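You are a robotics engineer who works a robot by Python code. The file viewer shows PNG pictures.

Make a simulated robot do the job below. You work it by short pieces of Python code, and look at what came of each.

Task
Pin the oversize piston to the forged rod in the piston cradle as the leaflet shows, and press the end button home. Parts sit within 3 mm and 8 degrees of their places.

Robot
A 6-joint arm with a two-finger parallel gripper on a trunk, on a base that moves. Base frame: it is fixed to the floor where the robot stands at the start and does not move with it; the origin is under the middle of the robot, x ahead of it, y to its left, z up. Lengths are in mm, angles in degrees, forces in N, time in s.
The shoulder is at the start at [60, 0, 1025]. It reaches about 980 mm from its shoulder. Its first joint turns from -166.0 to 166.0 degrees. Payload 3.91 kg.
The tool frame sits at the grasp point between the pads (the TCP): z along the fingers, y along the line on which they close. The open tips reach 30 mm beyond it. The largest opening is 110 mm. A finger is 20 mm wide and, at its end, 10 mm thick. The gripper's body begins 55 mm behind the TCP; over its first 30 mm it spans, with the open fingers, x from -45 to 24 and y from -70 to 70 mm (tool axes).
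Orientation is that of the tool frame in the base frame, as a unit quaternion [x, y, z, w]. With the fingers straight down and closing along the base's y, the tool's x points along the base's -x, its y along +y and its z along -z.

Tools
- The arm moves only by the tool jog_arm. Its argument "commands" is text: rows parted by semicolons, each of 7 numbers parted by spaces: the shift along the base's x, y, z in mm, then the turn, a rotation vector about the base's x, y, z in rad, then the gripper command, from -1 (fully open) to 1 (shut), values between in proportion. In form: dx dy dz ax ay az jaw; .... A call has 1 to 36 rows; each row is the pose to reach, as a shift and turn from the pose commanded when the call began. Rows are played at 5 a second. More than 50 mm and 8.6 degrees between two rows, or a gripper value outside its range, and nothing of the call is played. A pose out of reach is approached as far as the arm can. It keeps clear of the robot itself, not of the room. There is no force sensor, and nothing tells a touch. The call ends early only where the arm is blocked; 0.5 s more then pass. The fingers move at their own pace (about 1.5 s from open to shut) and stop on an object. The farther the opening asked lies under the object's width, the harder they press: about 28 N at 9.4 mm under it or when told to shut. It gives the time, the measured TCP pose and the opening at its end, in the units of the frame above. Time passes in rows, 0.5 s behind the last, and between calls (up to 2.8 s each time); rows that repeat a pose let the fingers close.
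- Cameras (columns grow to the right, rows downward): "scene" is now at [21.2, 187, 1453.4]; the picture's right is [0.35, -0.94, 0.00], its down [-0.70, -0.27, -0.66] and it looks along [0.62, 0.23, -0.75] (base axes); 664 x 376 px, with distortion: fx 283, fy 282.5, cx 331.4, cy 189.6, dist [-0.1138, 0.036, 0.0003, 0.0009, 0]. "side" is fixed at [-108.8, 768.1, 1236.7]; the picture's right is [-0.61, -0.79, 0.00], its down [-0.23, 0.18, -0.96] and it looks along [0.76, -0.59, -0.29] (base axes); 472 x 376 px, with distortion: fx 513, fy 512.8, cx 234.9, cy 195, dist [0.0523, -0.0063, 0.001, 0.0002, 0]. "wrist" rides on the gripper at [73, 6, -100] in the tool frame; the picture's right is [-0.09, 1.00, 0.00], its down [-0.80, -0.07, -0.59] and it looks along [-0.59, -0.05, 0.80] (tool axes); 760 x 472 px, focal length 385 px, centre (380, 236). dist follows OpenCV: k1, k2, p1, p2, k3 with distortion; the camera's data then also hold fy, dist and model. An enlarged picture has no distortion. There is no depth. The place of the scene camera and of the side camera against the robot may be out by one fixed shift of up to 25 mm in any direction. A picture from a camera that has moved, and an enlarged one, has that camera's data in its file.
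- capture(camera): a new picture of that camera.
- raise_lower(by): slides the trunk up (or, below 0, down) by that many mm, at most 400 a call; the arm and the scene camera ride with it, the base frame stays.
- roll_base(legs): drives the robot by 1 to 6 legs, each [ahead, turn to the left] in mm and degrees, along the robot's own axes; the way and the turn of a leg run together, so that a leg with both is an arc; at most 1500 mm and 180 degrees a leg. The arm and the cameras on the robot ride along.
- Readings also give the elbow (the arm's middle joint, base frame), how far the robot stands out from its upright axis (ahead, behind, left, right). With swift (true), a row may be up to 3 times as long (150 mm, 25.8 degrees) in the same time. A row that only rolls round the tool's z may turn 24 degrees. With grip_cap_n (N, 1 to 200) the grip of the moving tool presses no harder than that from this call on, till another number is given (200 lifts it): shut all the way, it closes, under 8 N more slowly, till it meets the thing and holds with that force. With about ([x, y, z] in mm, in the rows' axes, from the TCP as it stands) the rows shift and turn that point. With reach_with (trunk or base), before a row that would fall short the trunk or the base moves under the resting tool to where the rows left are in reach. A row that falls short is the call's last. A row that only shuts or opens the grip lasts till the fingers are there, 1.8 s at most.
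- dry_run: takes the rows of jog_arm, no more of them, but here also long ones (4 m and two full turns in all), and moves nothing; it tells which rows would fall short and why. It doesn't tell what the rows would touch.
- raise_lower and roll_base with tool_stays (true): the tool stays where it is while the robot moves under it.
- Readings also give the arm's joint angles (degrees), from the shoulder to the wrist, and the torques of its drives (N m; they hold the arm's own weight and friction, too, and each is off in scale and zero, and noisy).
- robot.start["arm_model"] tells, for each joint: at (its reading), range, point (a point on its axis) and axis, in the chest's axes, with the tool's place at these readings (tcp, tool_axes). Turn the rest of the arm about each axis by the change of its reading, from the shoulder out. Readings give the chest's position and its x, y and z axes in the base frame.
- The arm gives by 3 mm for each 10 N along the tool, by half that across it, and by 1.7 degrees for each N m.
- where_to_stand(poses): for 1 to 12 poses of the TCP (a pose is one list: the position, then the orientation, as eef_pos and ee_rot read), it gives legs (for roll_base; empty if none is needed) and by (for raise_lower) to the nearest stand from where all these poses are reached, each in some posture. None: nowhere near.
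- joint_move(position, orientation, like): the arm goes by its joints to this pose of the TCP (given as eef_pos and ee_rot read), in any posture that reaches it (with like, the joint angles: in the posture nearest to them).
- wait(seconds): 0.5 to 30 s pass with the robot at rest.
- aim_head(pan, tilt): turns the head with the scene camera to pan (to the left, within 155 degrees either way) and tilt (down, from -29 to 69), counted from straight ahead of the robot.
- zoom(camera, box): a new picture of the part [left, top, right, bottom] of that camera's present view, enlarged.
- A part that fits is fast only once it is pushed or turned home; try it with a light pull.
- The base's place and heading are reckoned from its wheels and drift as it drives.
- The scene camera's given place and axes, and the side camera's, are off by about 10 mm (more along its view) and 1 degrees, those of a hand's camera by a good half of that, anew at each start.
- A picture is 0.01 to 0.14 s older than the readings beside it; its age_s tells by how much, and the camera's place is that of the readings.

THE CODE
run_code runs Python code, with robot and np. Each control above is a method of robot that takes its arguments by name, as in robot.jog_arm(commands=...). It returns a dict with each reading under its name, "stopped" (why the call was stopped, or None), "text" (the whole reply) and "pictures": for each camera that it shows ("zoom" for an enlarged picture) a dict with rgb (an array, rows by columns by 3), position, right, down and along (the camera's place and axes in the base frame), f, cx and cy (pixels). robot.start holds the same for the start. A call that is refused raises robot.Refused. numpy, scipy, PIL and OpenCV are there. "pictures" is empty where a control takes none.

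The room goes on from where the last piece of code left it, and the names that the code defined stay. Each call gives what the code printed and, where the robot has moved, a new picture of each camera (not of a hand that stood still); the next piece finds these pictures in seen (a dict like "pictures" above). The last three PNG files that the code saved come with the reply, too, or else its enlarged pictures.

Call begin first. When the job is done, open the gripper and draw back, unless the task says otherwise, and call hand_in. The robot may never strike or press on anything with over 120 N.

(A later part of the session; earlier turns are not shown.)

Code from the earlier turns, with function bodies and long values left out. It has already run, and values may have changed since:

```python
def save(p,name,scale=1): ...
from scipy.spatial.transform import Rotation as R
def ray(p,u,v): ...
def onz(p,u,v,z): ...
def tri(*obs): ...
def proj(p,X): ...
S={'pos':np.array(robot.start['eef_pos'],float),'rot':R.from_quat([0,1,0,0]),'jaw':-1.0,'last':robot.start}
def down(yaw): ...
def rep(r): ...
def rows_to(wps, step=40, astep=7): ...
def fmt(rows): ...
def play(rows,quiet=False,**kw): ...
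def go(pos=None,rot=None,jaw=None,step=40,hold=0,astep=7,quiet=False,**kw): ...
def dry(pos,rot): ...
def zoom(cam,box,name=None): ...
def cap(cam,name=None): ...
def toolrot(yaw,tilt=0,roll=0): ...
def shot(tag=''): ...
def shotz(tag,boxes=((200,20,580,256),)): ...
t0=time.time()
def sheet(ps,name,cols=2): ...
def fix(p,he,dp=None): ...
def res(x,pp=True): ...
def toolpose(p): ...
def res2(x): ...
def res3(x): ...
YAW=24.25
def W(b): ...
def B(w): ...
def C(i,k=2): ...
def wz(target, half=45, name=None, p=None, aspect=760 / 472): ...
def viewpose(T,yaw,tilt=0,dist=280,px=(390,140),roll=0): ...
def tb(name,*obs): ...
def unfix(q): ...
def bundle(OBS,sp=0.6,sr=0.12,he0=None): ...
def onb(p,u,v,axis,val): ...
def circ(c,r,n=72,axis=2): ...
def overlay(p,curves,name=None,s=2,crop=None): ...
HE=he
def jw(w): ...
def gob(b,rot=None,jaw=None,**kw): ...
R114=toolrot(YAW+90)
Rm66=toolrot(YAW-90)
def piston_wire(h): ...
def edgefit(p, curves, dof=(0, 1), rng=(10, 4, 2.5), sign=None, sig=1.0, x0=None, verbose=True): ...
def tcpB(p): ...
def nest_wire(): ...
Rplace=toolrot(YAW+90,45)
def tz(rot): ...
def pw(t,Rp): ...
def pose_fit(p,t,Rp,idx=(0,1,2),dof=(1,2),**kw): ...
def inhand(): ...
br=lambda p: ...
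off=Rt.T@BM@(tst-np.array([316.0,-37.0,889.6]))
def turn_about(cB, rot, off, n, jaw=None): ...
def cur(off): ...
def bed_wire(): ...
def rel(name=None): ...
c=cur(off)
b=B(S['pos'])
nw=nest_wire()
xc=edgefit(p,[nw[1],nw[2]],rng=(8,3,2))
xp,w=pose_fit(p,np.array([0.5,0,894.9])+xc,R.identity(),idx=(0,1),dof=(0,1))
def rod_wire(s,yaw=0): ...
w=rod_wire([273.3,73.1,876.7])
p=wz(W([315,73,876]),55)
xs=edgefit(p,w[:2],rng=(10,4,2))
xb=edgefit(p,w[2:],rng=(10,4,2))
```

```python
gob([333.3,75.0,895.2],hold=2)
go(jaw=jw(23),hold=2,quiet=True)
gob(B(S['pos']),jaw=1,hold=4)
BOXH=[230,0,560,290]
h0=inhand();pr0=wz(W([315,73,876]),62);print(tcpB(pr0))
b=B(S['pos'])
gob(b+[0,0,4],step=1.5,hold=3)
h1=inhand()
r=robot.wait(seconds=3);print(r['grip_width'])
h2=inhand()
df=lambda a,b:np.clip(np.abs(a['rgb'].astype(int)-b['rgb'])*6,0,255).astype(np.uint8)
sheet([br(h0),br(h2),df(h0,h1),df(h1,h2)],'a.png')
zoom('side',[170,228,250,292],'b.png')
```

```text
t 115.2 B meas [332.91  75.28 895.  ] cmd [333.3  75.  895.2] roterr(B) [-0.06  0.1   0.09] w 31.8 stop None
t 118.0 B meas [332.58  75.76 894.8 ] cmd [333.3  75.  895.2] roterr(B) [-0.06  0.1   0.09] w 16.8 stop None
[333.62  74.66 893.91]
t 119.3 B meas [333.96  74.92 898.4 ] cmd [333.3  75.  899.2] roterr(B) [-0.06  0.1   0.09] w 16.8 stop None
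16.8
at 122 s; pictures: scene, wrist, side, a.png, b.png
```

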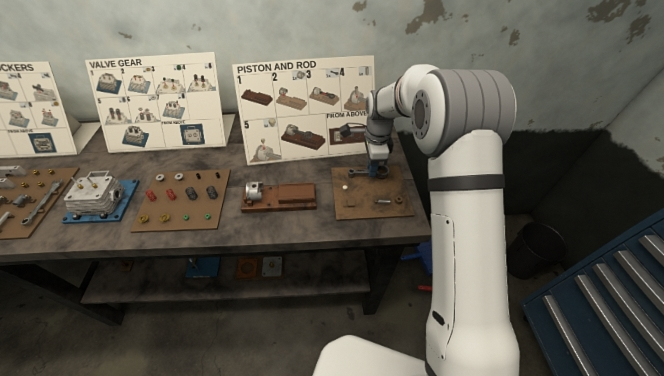

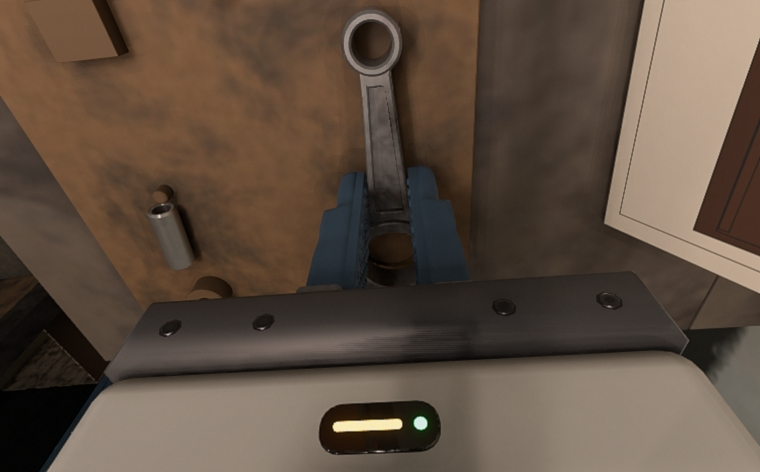

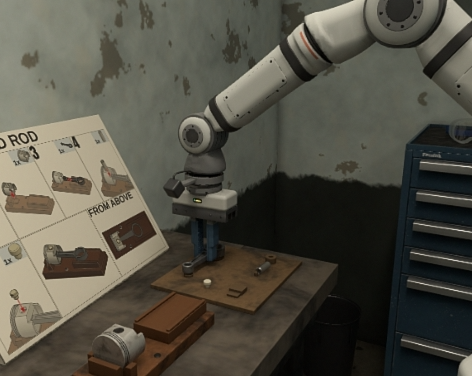

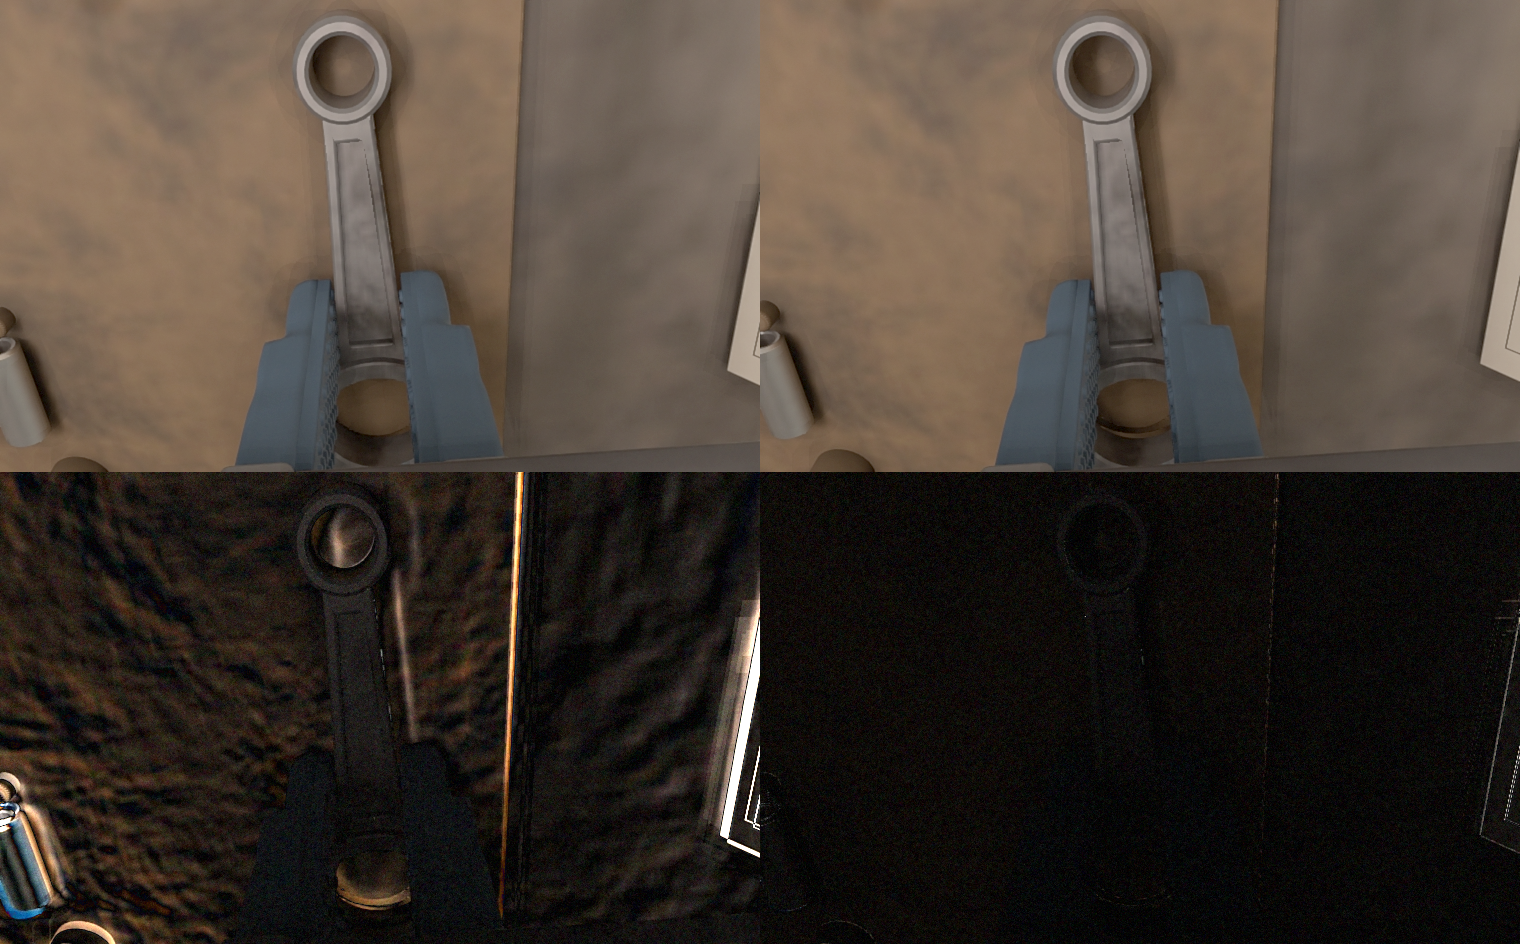

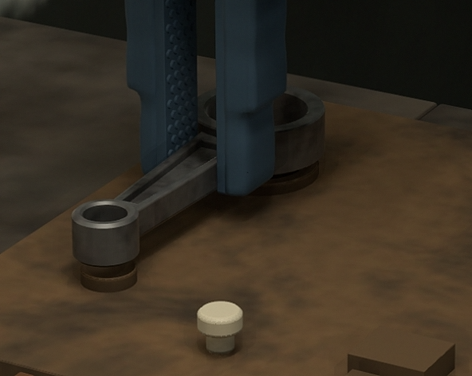

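```python
def smooth(b,n,rot=None,hold=2):
    p0=S['pos'].copy();p1=W(b);rot=S['rot'] if rot is None else rot;rv=(rot*S['rot'].inv()).as_rotvec();rows=[]
    for i in range(1,n+1):
        s=i/n;s=0.4*s+0.6*(3*s*s-2*s**3);rows.append((p0+(p1-p0)*s,R.from_rotvec(rv*s)*S['rot'],S['jaw']))
    r=play(rows+[rows[-1]]*hold,quiet=True)
    print('B meas',B(r['eef_pos']),'cmd',B(S['pos']),'w',r['grip_width'],'tq',r['joint torques'],r['stopped']);return r
r=smooth([333.3,75,915],6)
if r['grip_width']>15: r=smooth([320,70,938],5)
if r['grip_width']>15: r=smooth([200,8,938],10)
if r['grip_width']>15: r=smooth([97,1.5,938],9)
h3=inhand();sheet([br(h3),df(h2,h3)],'b.png')
p=wz(W([50,0,900]),62)
tcp=tcpB(p)
offr=np.array([273.3,73.1,876.7])-np.array([333.3,73.1,894.7])
w=rod_wire(tcp+offr)
overlay(p,w+nest_wire()[:3]+pw([0.4,0.4,894.9],R.identity())[:2],'a.png')
```

```text
B meas [333.02  74.79 914.4 ] cmd [333.3  75.  915. ] w 16.8 tq [-0.07, -22.96, 1.08, -10.17, 0.02, 0.01, -0.05] None
B meas [319.79  71.21 938.  ] cmd [320.  70. 938.] w 16.8 tq [0.13, -22.32, 1.01, -10.51, 0.05, 0.01, -0.08] None
B meas [200.97   7.6  938.1 ] cmd [200.   8. 938.] w 16.8 tq [0.24, -20.36, 1.1, -10.21, 0.08, 0.06, -0.07] None
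B meas [ 97.09   0.98 938.2 ] cmd [ 97.    1.5 938. ] w 16.8 tq [-0.2, -22.17, 1.0, -9.83, -0.03, 0.0, -0.03] None
at 130 s; pictures: scene, wrist, side, b.png, a.png
```

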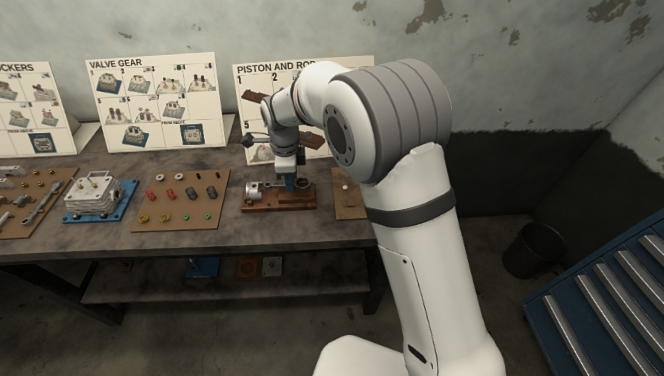

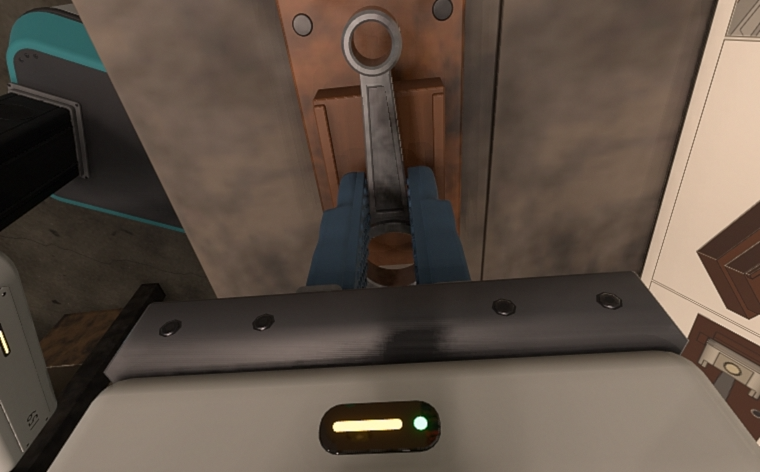

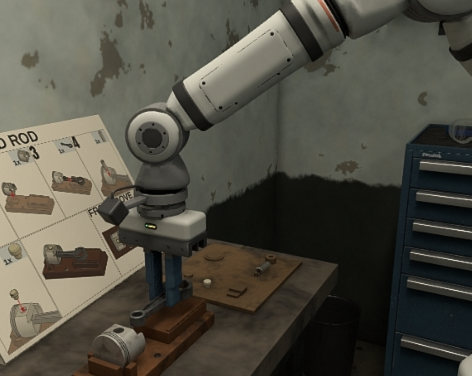

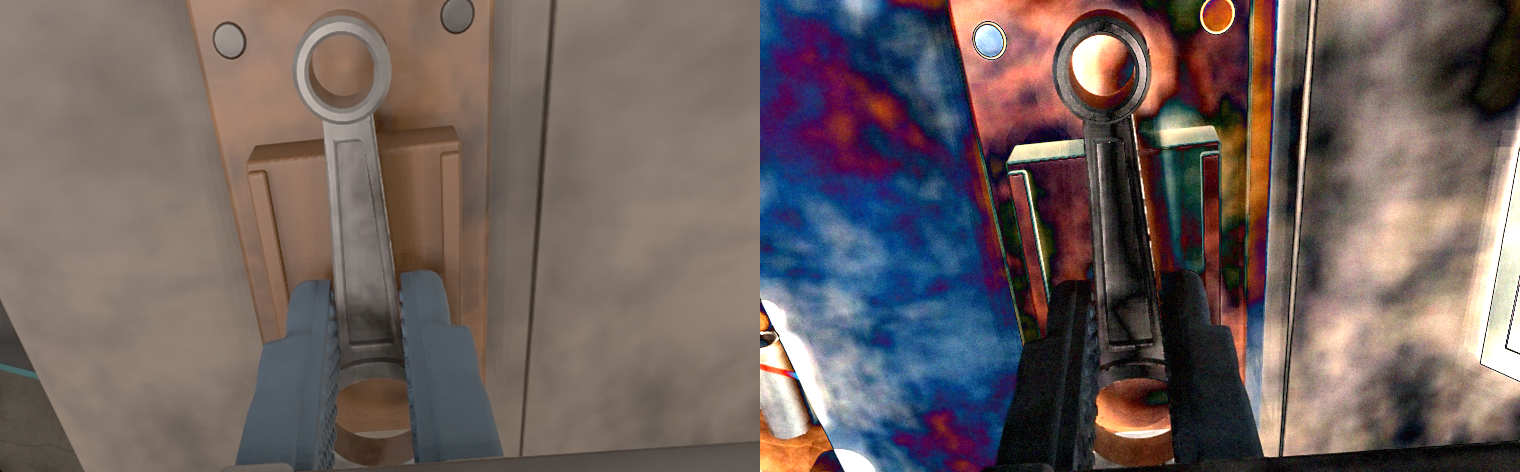

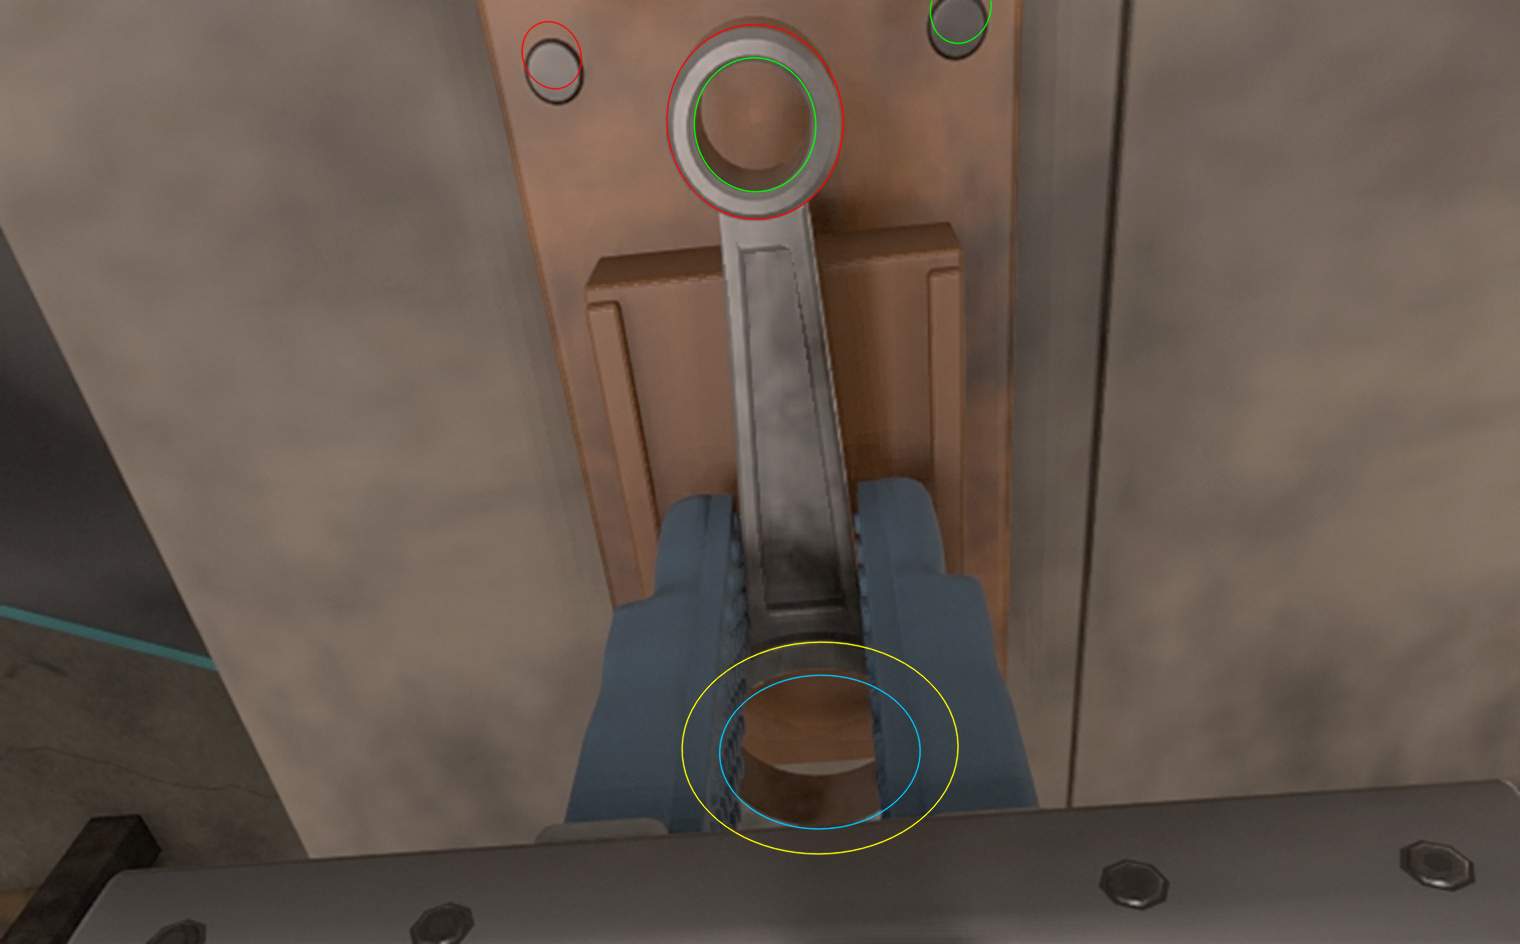

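```python
nw=nest_wire()
def rails(u0=66,u1=100): return [np.array([[u0,s*23.4-.1,890.1],[u1,s*23.4-.1,890.1]]) for s in (1,-1)]
def rodrel(name=None,T=[45,0,895],feat=None):
    p=wz(W(T),58);tcp=tcpB(p)
    xc=edgefit(p,feat or [nw[1],nw[2]],rng=(14,5,2))
    w=rod_wire(tcp+offr)
    xs=edgefit(p,[circ(tcp+offr+[0,0,0],7.5),circ(tcp+offr,8.9)],rng=(2.5,1.5))
    print('small end rel cradle',tcp+offr+xs-xc,'tcp',tcp-xc,'cmd',B(S['pos']))
    if name: overlay(p,[c+xs for c in w]+[c+xc for c in nw[:3]+rails()+pw([0.4,0.4,894.9],R.identity())[:2]],name)
    return p
p=rodrel()
smooth([90,1.3,925],5)
p=rodrel('a.png')
```

```text
shift [ 2.25 -0.42  0.  ] median resid px 0.69
shift [ 0.3  -0.16  0.  ] median resid px 0.54
small end rel cradle [ 37.     1.22 920.04] tcp [ 96.7    1.38 938.04] cmd [ 97.    1.5 938. ]
B meas [ 91.54   0.85 925.5 ] cmd [ 90.    1.3 925. ] w 16.8 tq [-0.09, -21.68, 1.14, -10.35, 0.02, 0.06, -0.02] None
shift [ 1.77 -0.17  0.  ] median resid px 1.05
shift [ 0.27 -0.14  0.  ] median resid px 0.58
small end rel cradle [ 30.12   1.24 907.62] tcp [ 89.85   1.38 925.62] cmd [ 90.    1.3 925. ]
at 132 s; pictures: scene, wrist, side, a.png
```

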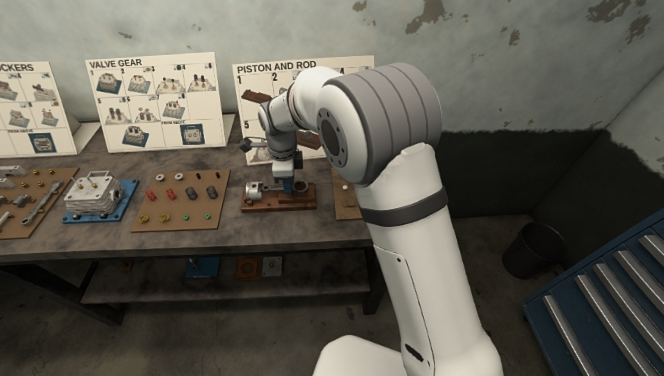

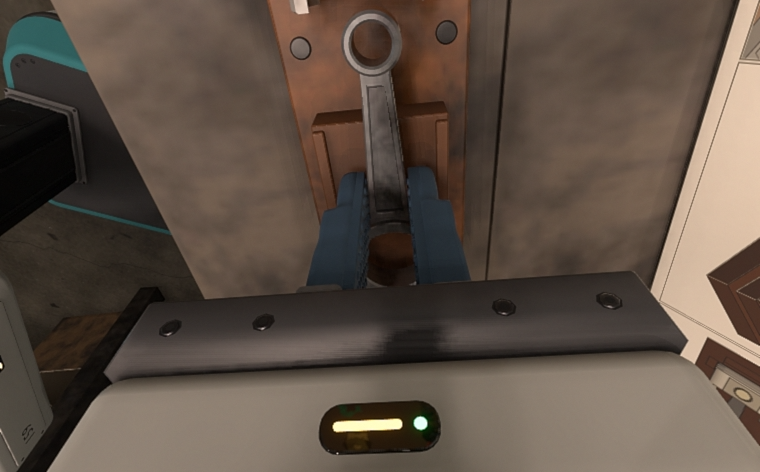

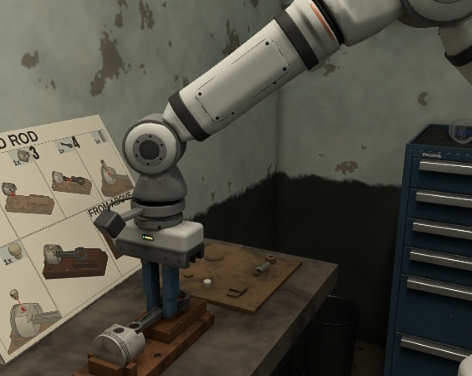

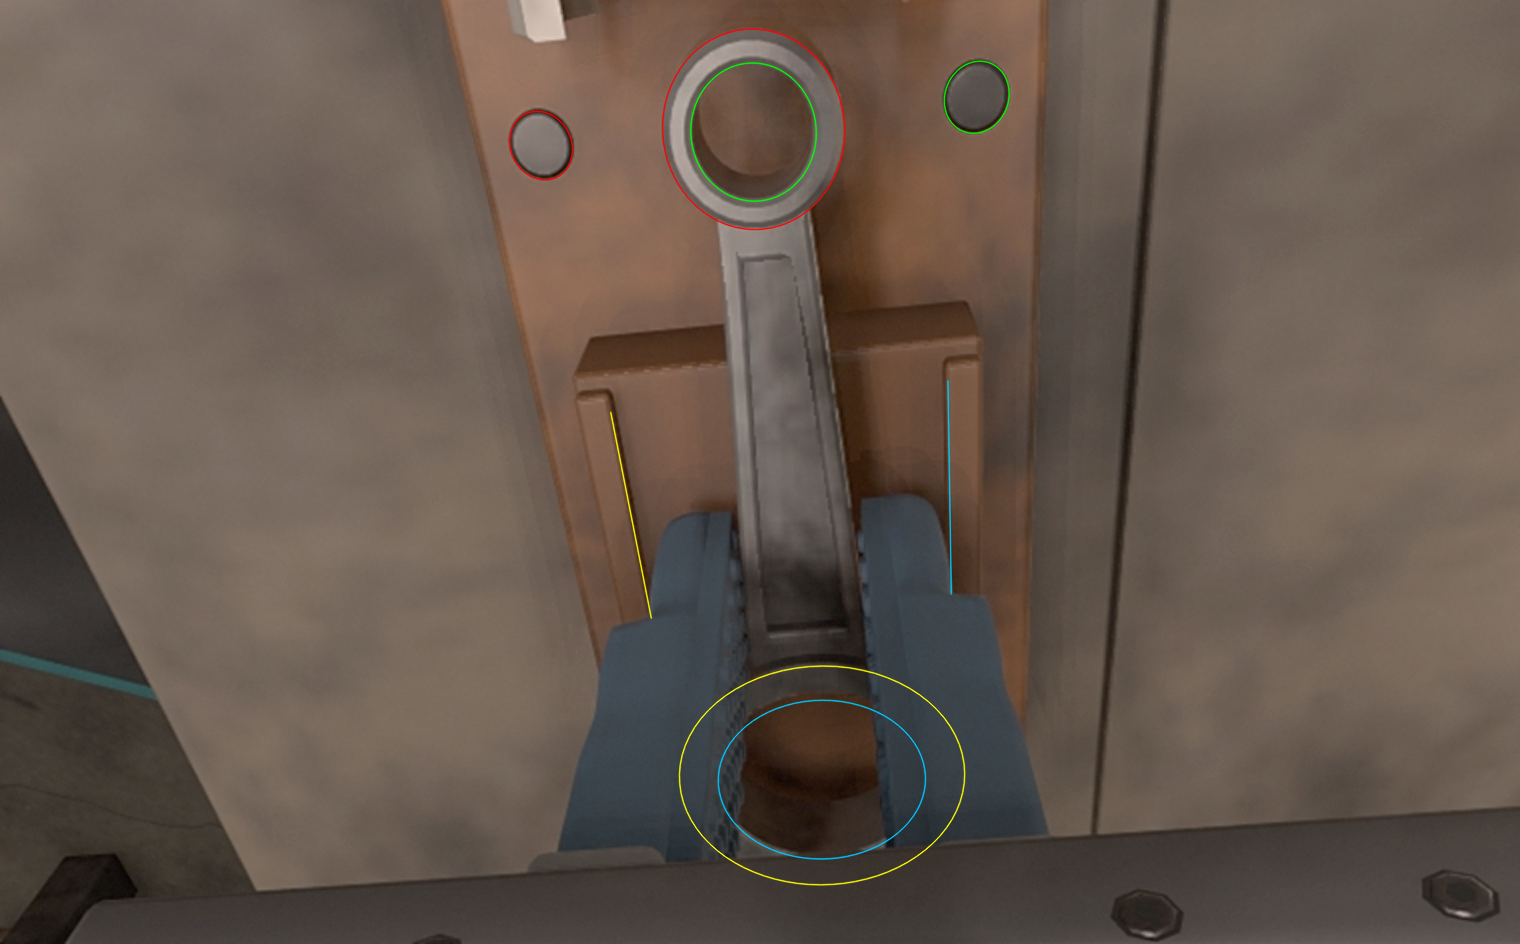

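```python
def tq(n=4):
    T=[];
    for i in range(n):
        r=robot.jog_arm(commands='0 0 0 0 0 0 %f'%S['jaw']);T.append(r['joint torques'])
    return np.mean(T,0)
gob([90,0.1,923],hold=2,quiet=True);print(923,tq())
for zz in (922,921,920.3,919.6,918.9):
    r=gob([90,0.1,zz],hold=1,quiet=True);t=tq();print(zz,t,B(r['eef_pos'])[2])
    if zz==922:t0=t
    if t[1]-t0[1]>1.2: break
p=rodrel('a.png');h4=inhand();sheet([br(h4),df(h3,h4)],'c.png')
zoom('side',[100,290,195,366],'b.png')
```

```text
923 [ -0.03 -22.24   1.02 -10.04   0.01   0.    -0.04]
922 [ -0.02 -22.2    1.04  -9.97   0.     0.01  -0.05] 921.5
921 [ -0.03 -22.13   1.05 -10.04   0.01   0.01  -0.04] 920.7
920.3 [  0.   -21.44   1.01  -9.46   0.    -0.03  -0.05] 920.4
919.6 [  0.01 -21.32   1.    -9.34   0.    -0.01  -0.04] 920.4
918.9 [  0.04 -20.03   1.01  -8.6    0.01  -0.06  -0.05] 920.4
shift [ 1.57 -0.22  0.  ] median resid px 0.7
shift [ 0.3  -0.14  0.  ] median resid px 0.56
small end rel cradle [ 29.6    0.05 902.83] tcp [ 89.3    0.19 920.83] cmd [ 90.    0.1 918.9]
at 143 s; pictures: scene, wrist, side, a.png, c.png, b.png
```

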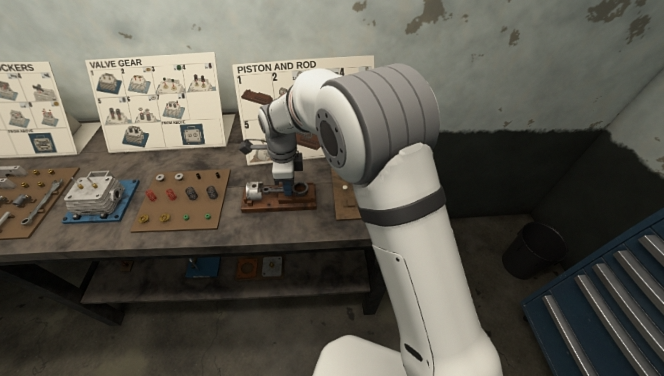

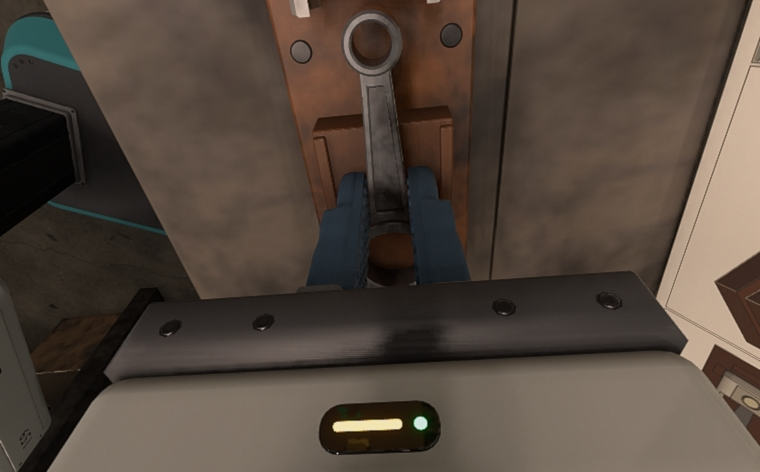

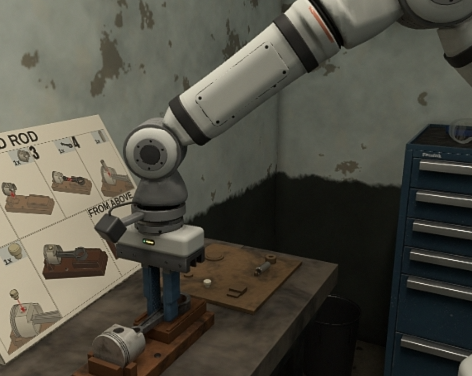

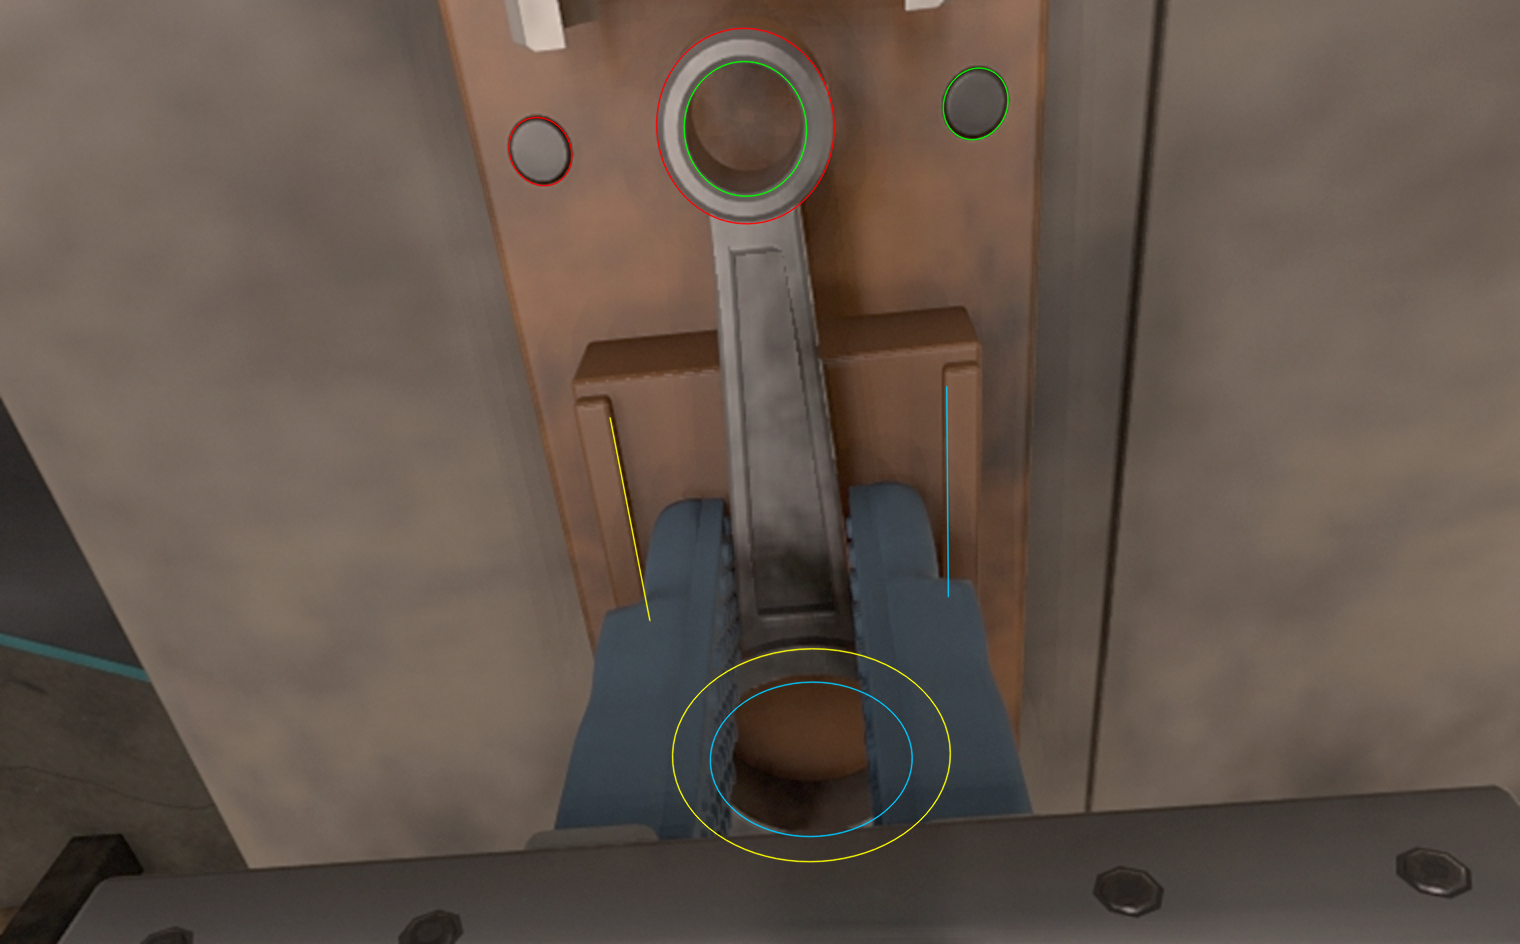

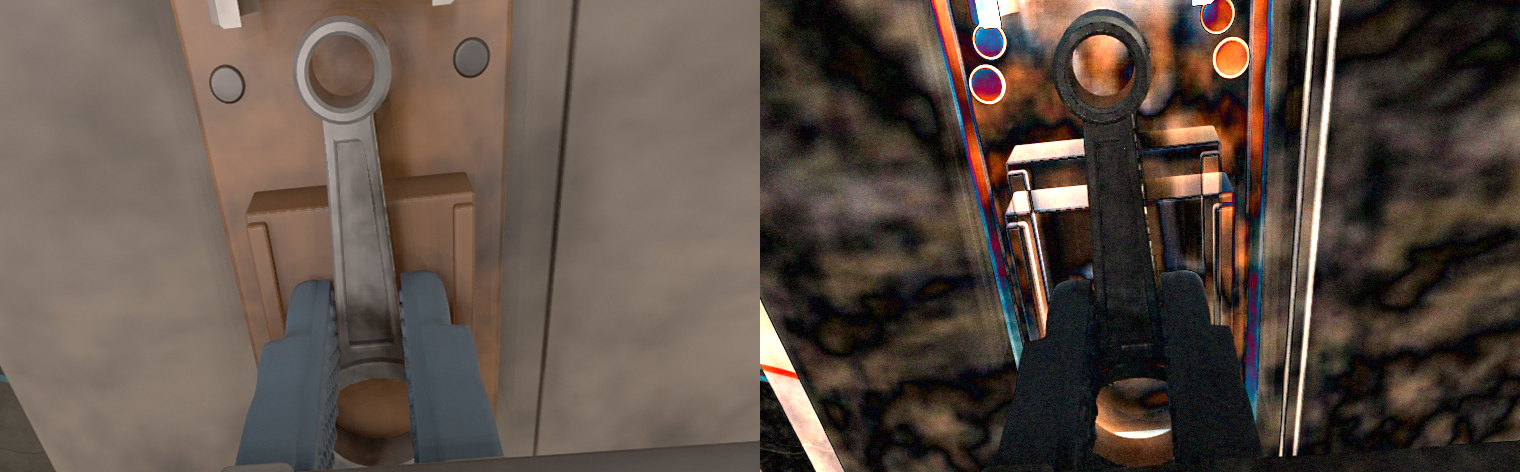

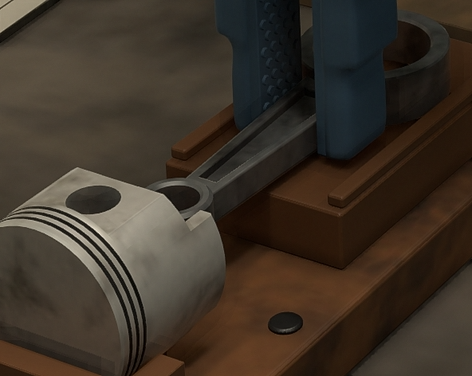

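```python
gob([90,0.1,920.9],hold=1,quiet=True);print(tq())
for uu in (83,81,79,77,74,70):
    r=gob([uu,0.2,920.7],step=1.5,hold=1,quiet=True);t=tq(3);print(uu,t,B(r['eef_pos']))
    if abs(t[0])>1.6: break
p=rodrel('a.png',T=[30,0,895]);h5=inhand();sheet([br(h5),df(h4,h5)],'c.png')
zoom('side',[85,295,180,371],'b.png')
```

```text
[ -0.03 -22.29   1.06 -10.04   0.01   0.01  -0.04]
83 [ -0.01 -22.38   1.05  -9.92   0.    -0.    -0.05] [ 82.86  -0.18 920.6 ]
81 [  0.   -22.35   1.02 -10.01   0.01   0.    -0.05] [ 81.2  -0.2 921.3]
79 [ -0.03 -22.44   1.03 -10.     0.02  -0.01  -0.06] [ 78.33  -0.   919.5 ]
77 [  0.   -22.54   1.03 -10.02   0.03  -0.01  -0.05] [ 78.03   0.79 920.7 ]
74 [ -0.03 -22.51   1.03 -10.03  -0.     0.01  -0.05] [ 74.39  -0.97 920.2 ]
70 [  0.   -22.76   1.04 -10.     0.02   0.01  -0.04] [ 69.33  -0.99 921.4 ]
shift [ 0.44 -0.18  0.  ] median resid px 0.62
shift [ 0.26 -0.22  0.  ] median resid px 1.0
small end rel cradle [ 10.34   0.55 902.13] tcp [ 70.09   0.77 920.13] cmd [ 70.    0.2 920.7]
at 155 s; pictures: scene, wrist, side, a.png, c.png, b.png
```

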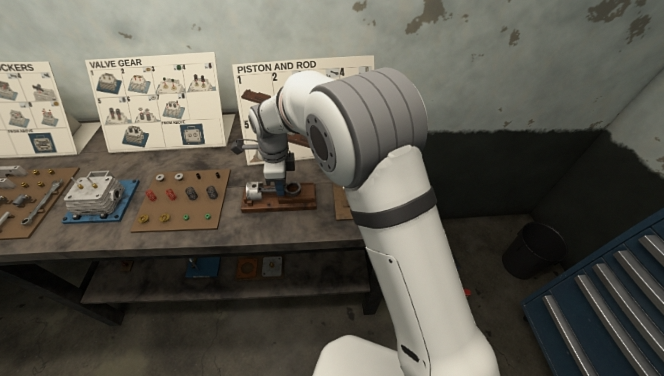

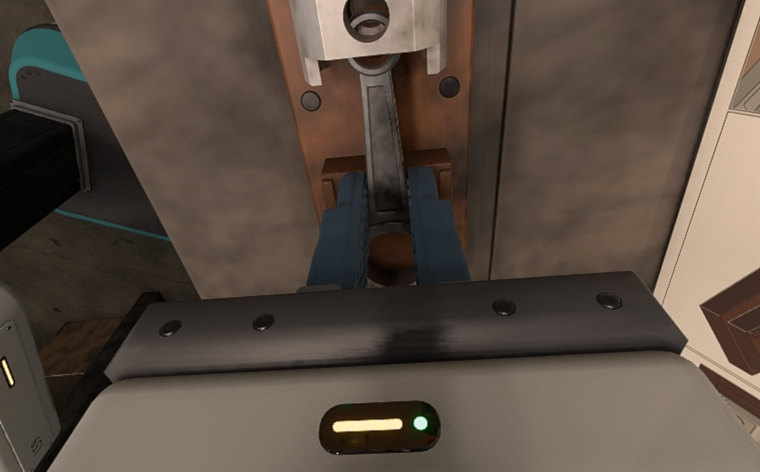

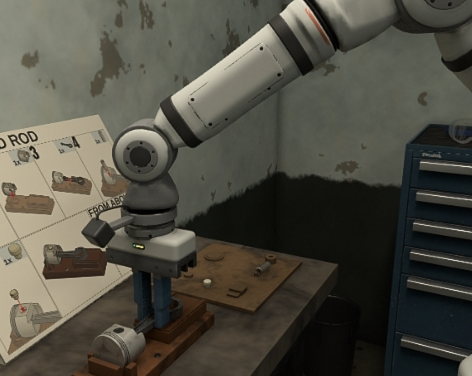

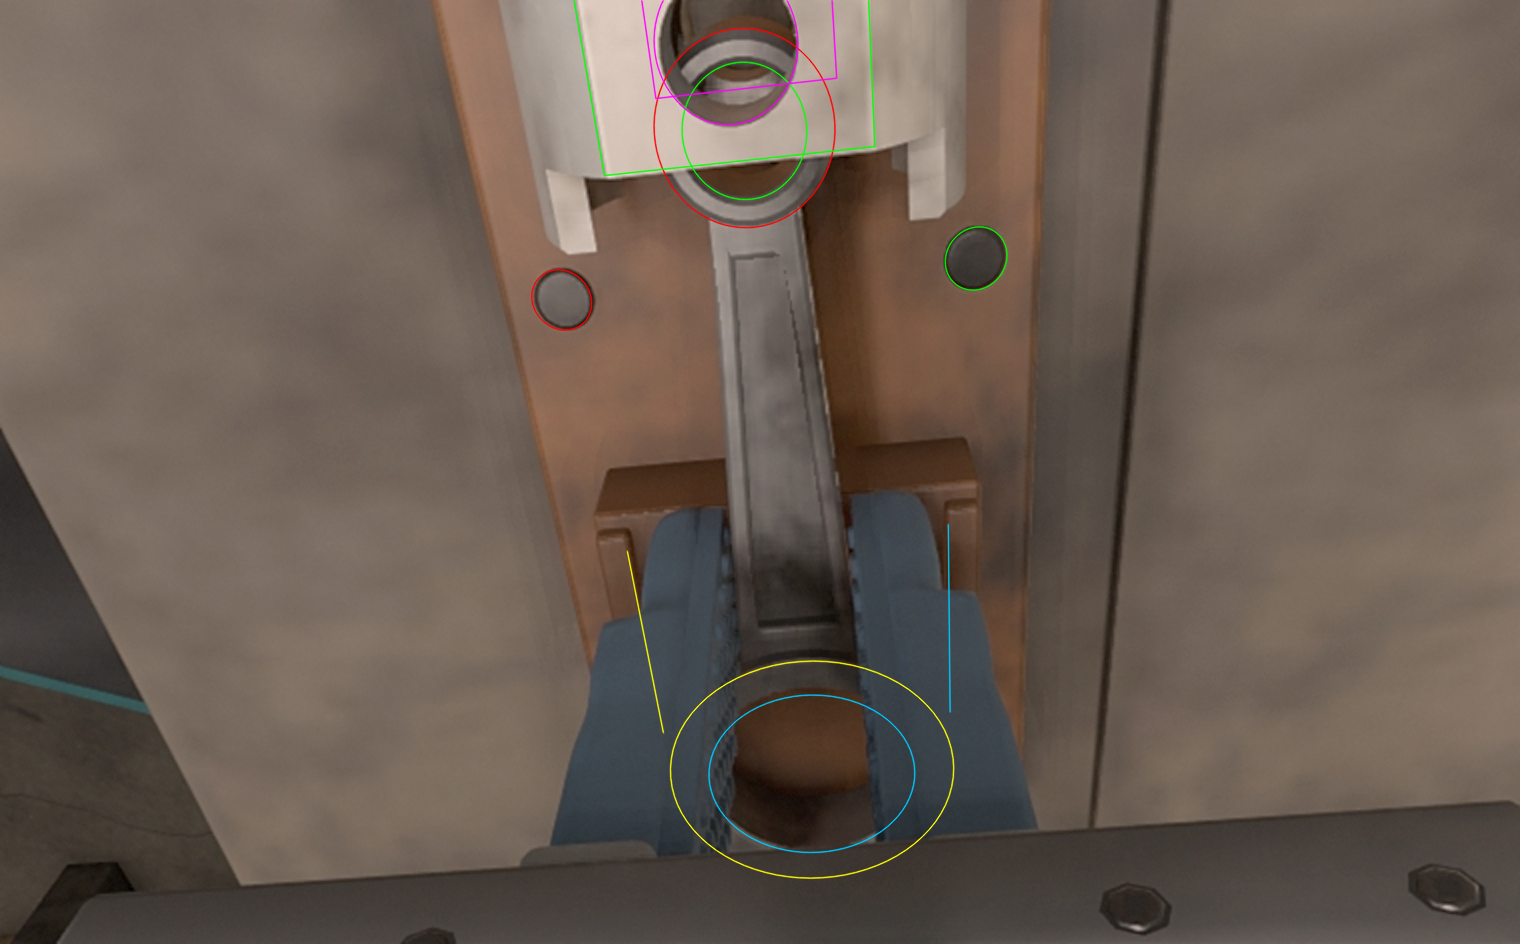

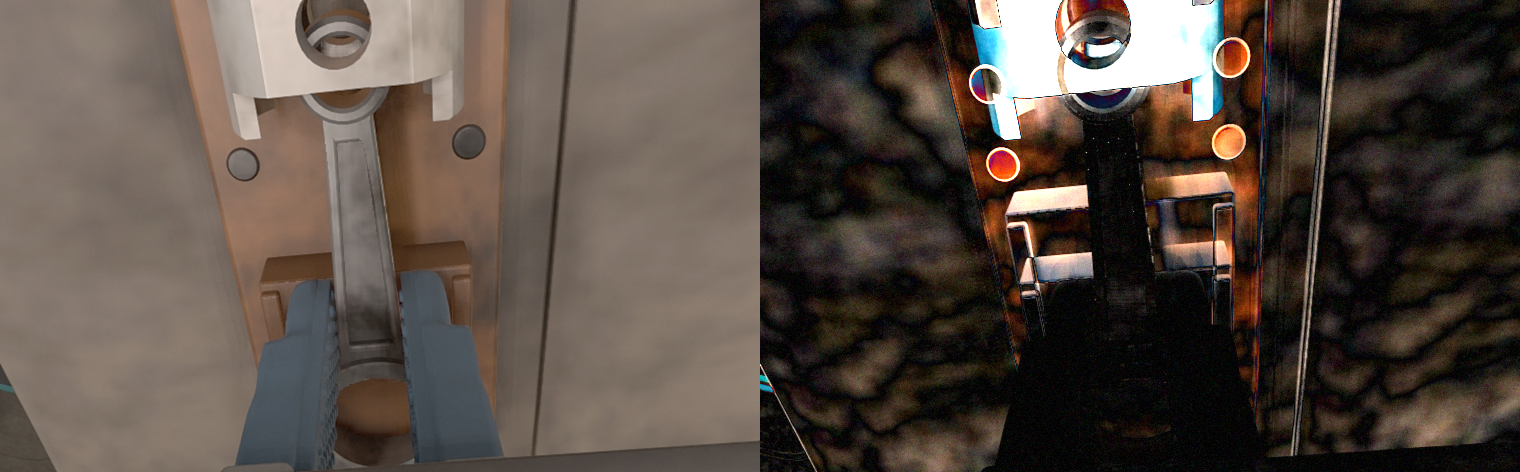

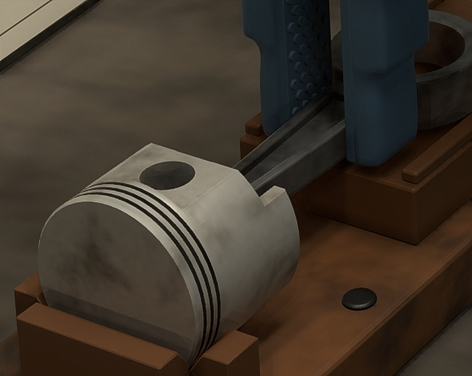

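```python
def align(name=None):
    p=fix(zoom('wrist',[300,0,450,93]),HE);tcp=tcpB(p)
    sm=tcp+offr+[0.28,-0.15,0]
    t0=np.array([0.4,0.4,tcp[2]-920.4+894.9])+(tcp-B(S['pos']))*[1,1,0]
    xp,w=pose_fit(p,t0,R.identity(),idx=(0,),dof=(0,1))
    print('rod eye minus bore',(sm-t0-xp)[:2])
    if name: overlay(p,[w[0],w[1],circ(sm-[0,0,.7],6.75),circ(sm-[0,0,13.2],6.75),circ(t0+xp+[0,0,7.5],6.7)],name)
    return (sm-t0-xp)[:2],p
for uu in (65,61.7):
    r=gob([uu,0.2,920.7],step=1.5,hold=1,quiet=True);t=tq(2);print(uu,t,B(r['eef_pos']))
e,p=align('a.png')
```

```text
65 [  0.32 -23.16   1.06 -10.34  -0.06  -0.09  -0.06] [ 65.02   0.4  921.1 ]
61.7 [ -0.03 -22.66   1.   -10.07   0.01  -0.01  -0.05] [ 61.62   0.4  919.7 ]
shift [ 0.11 -0.48  0.  ] median resid px 2.11
rod eye minus bore [1.47 0.13]
at 158 s; pictures: scene, wrist, side, a.png
```

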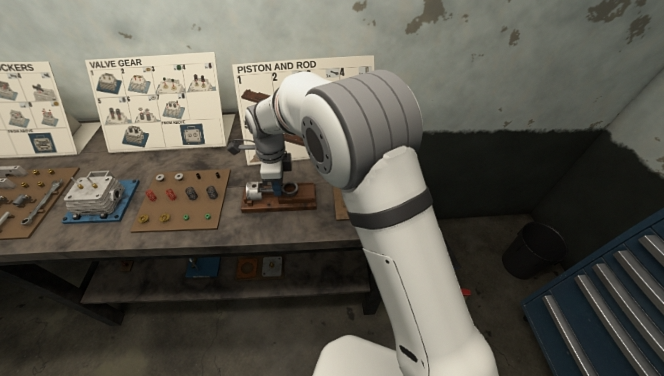

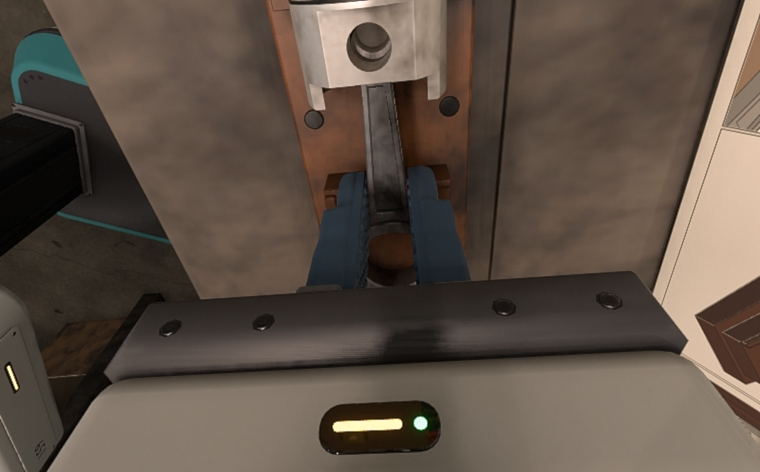

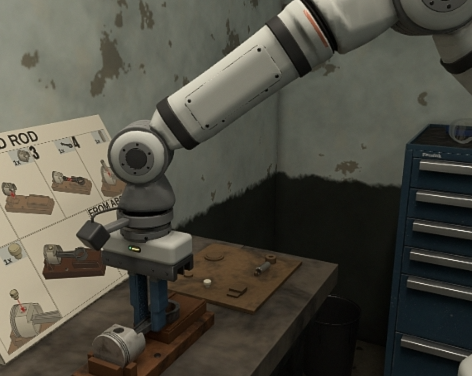

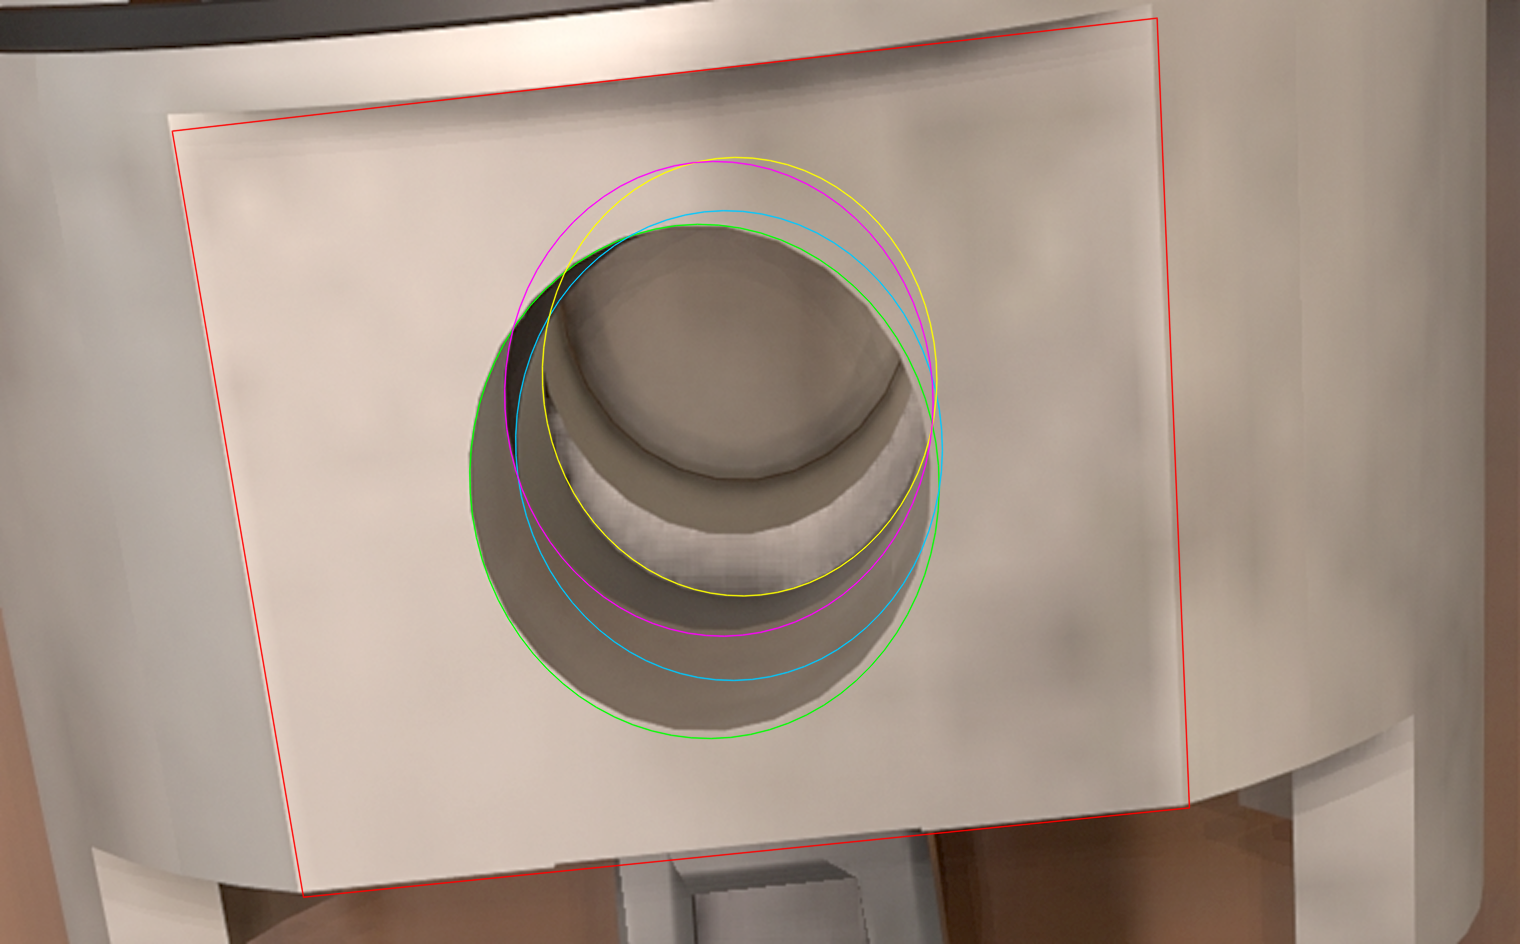

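```python
def align(name=None):
    p=fix(zoom('wrist',[300,0,450,93]),HE);tcp=tcpB(p)
    sm=tcp+offr+[0.28,-0.15,0]
    t0=np.array([0.4,0.2,tcp[2]-920.4+894.9])+(tcp-B(S['pos']))*[1,1,0]
    xp=edgefit(p,[circ(t0+[0,0,20.7],6.58)],rng=(20,6,2))
    print('rod eye minus bore',(sm-t0-xp)[:2])
    c=t0+xp
    if name: overlay(p,[circ(c+[0,0,20.7],6.58),circ(c+[0,0,7.5],6.58),circ(c-[0,0,7.5],6.58),circ(sm-[0,0,13.2],6.75)],name)
    return (sm-t0-xp)[:2],p
gob([60.2,0.0,920.7],step=1,hold=2);print(tq(2))
e,p=align('a.png')
```

```text
t 159.1 B meas [ 60.74   0.14 920.7 ] cmd [ 60.2   0.  920.7] roterr(B) [-0.06  0.1   0.09] w 16.4 stop None
[ -0.01 -22.85   1.04 -10.08   0.01  -0.01  -0.06]
shift [ 0.47 -0.83  0.  ] median resid px 0.73
rod eye minus bore [-0.39  0.48]
at 160 s; pictures: scene, wrist, side, a.png
```

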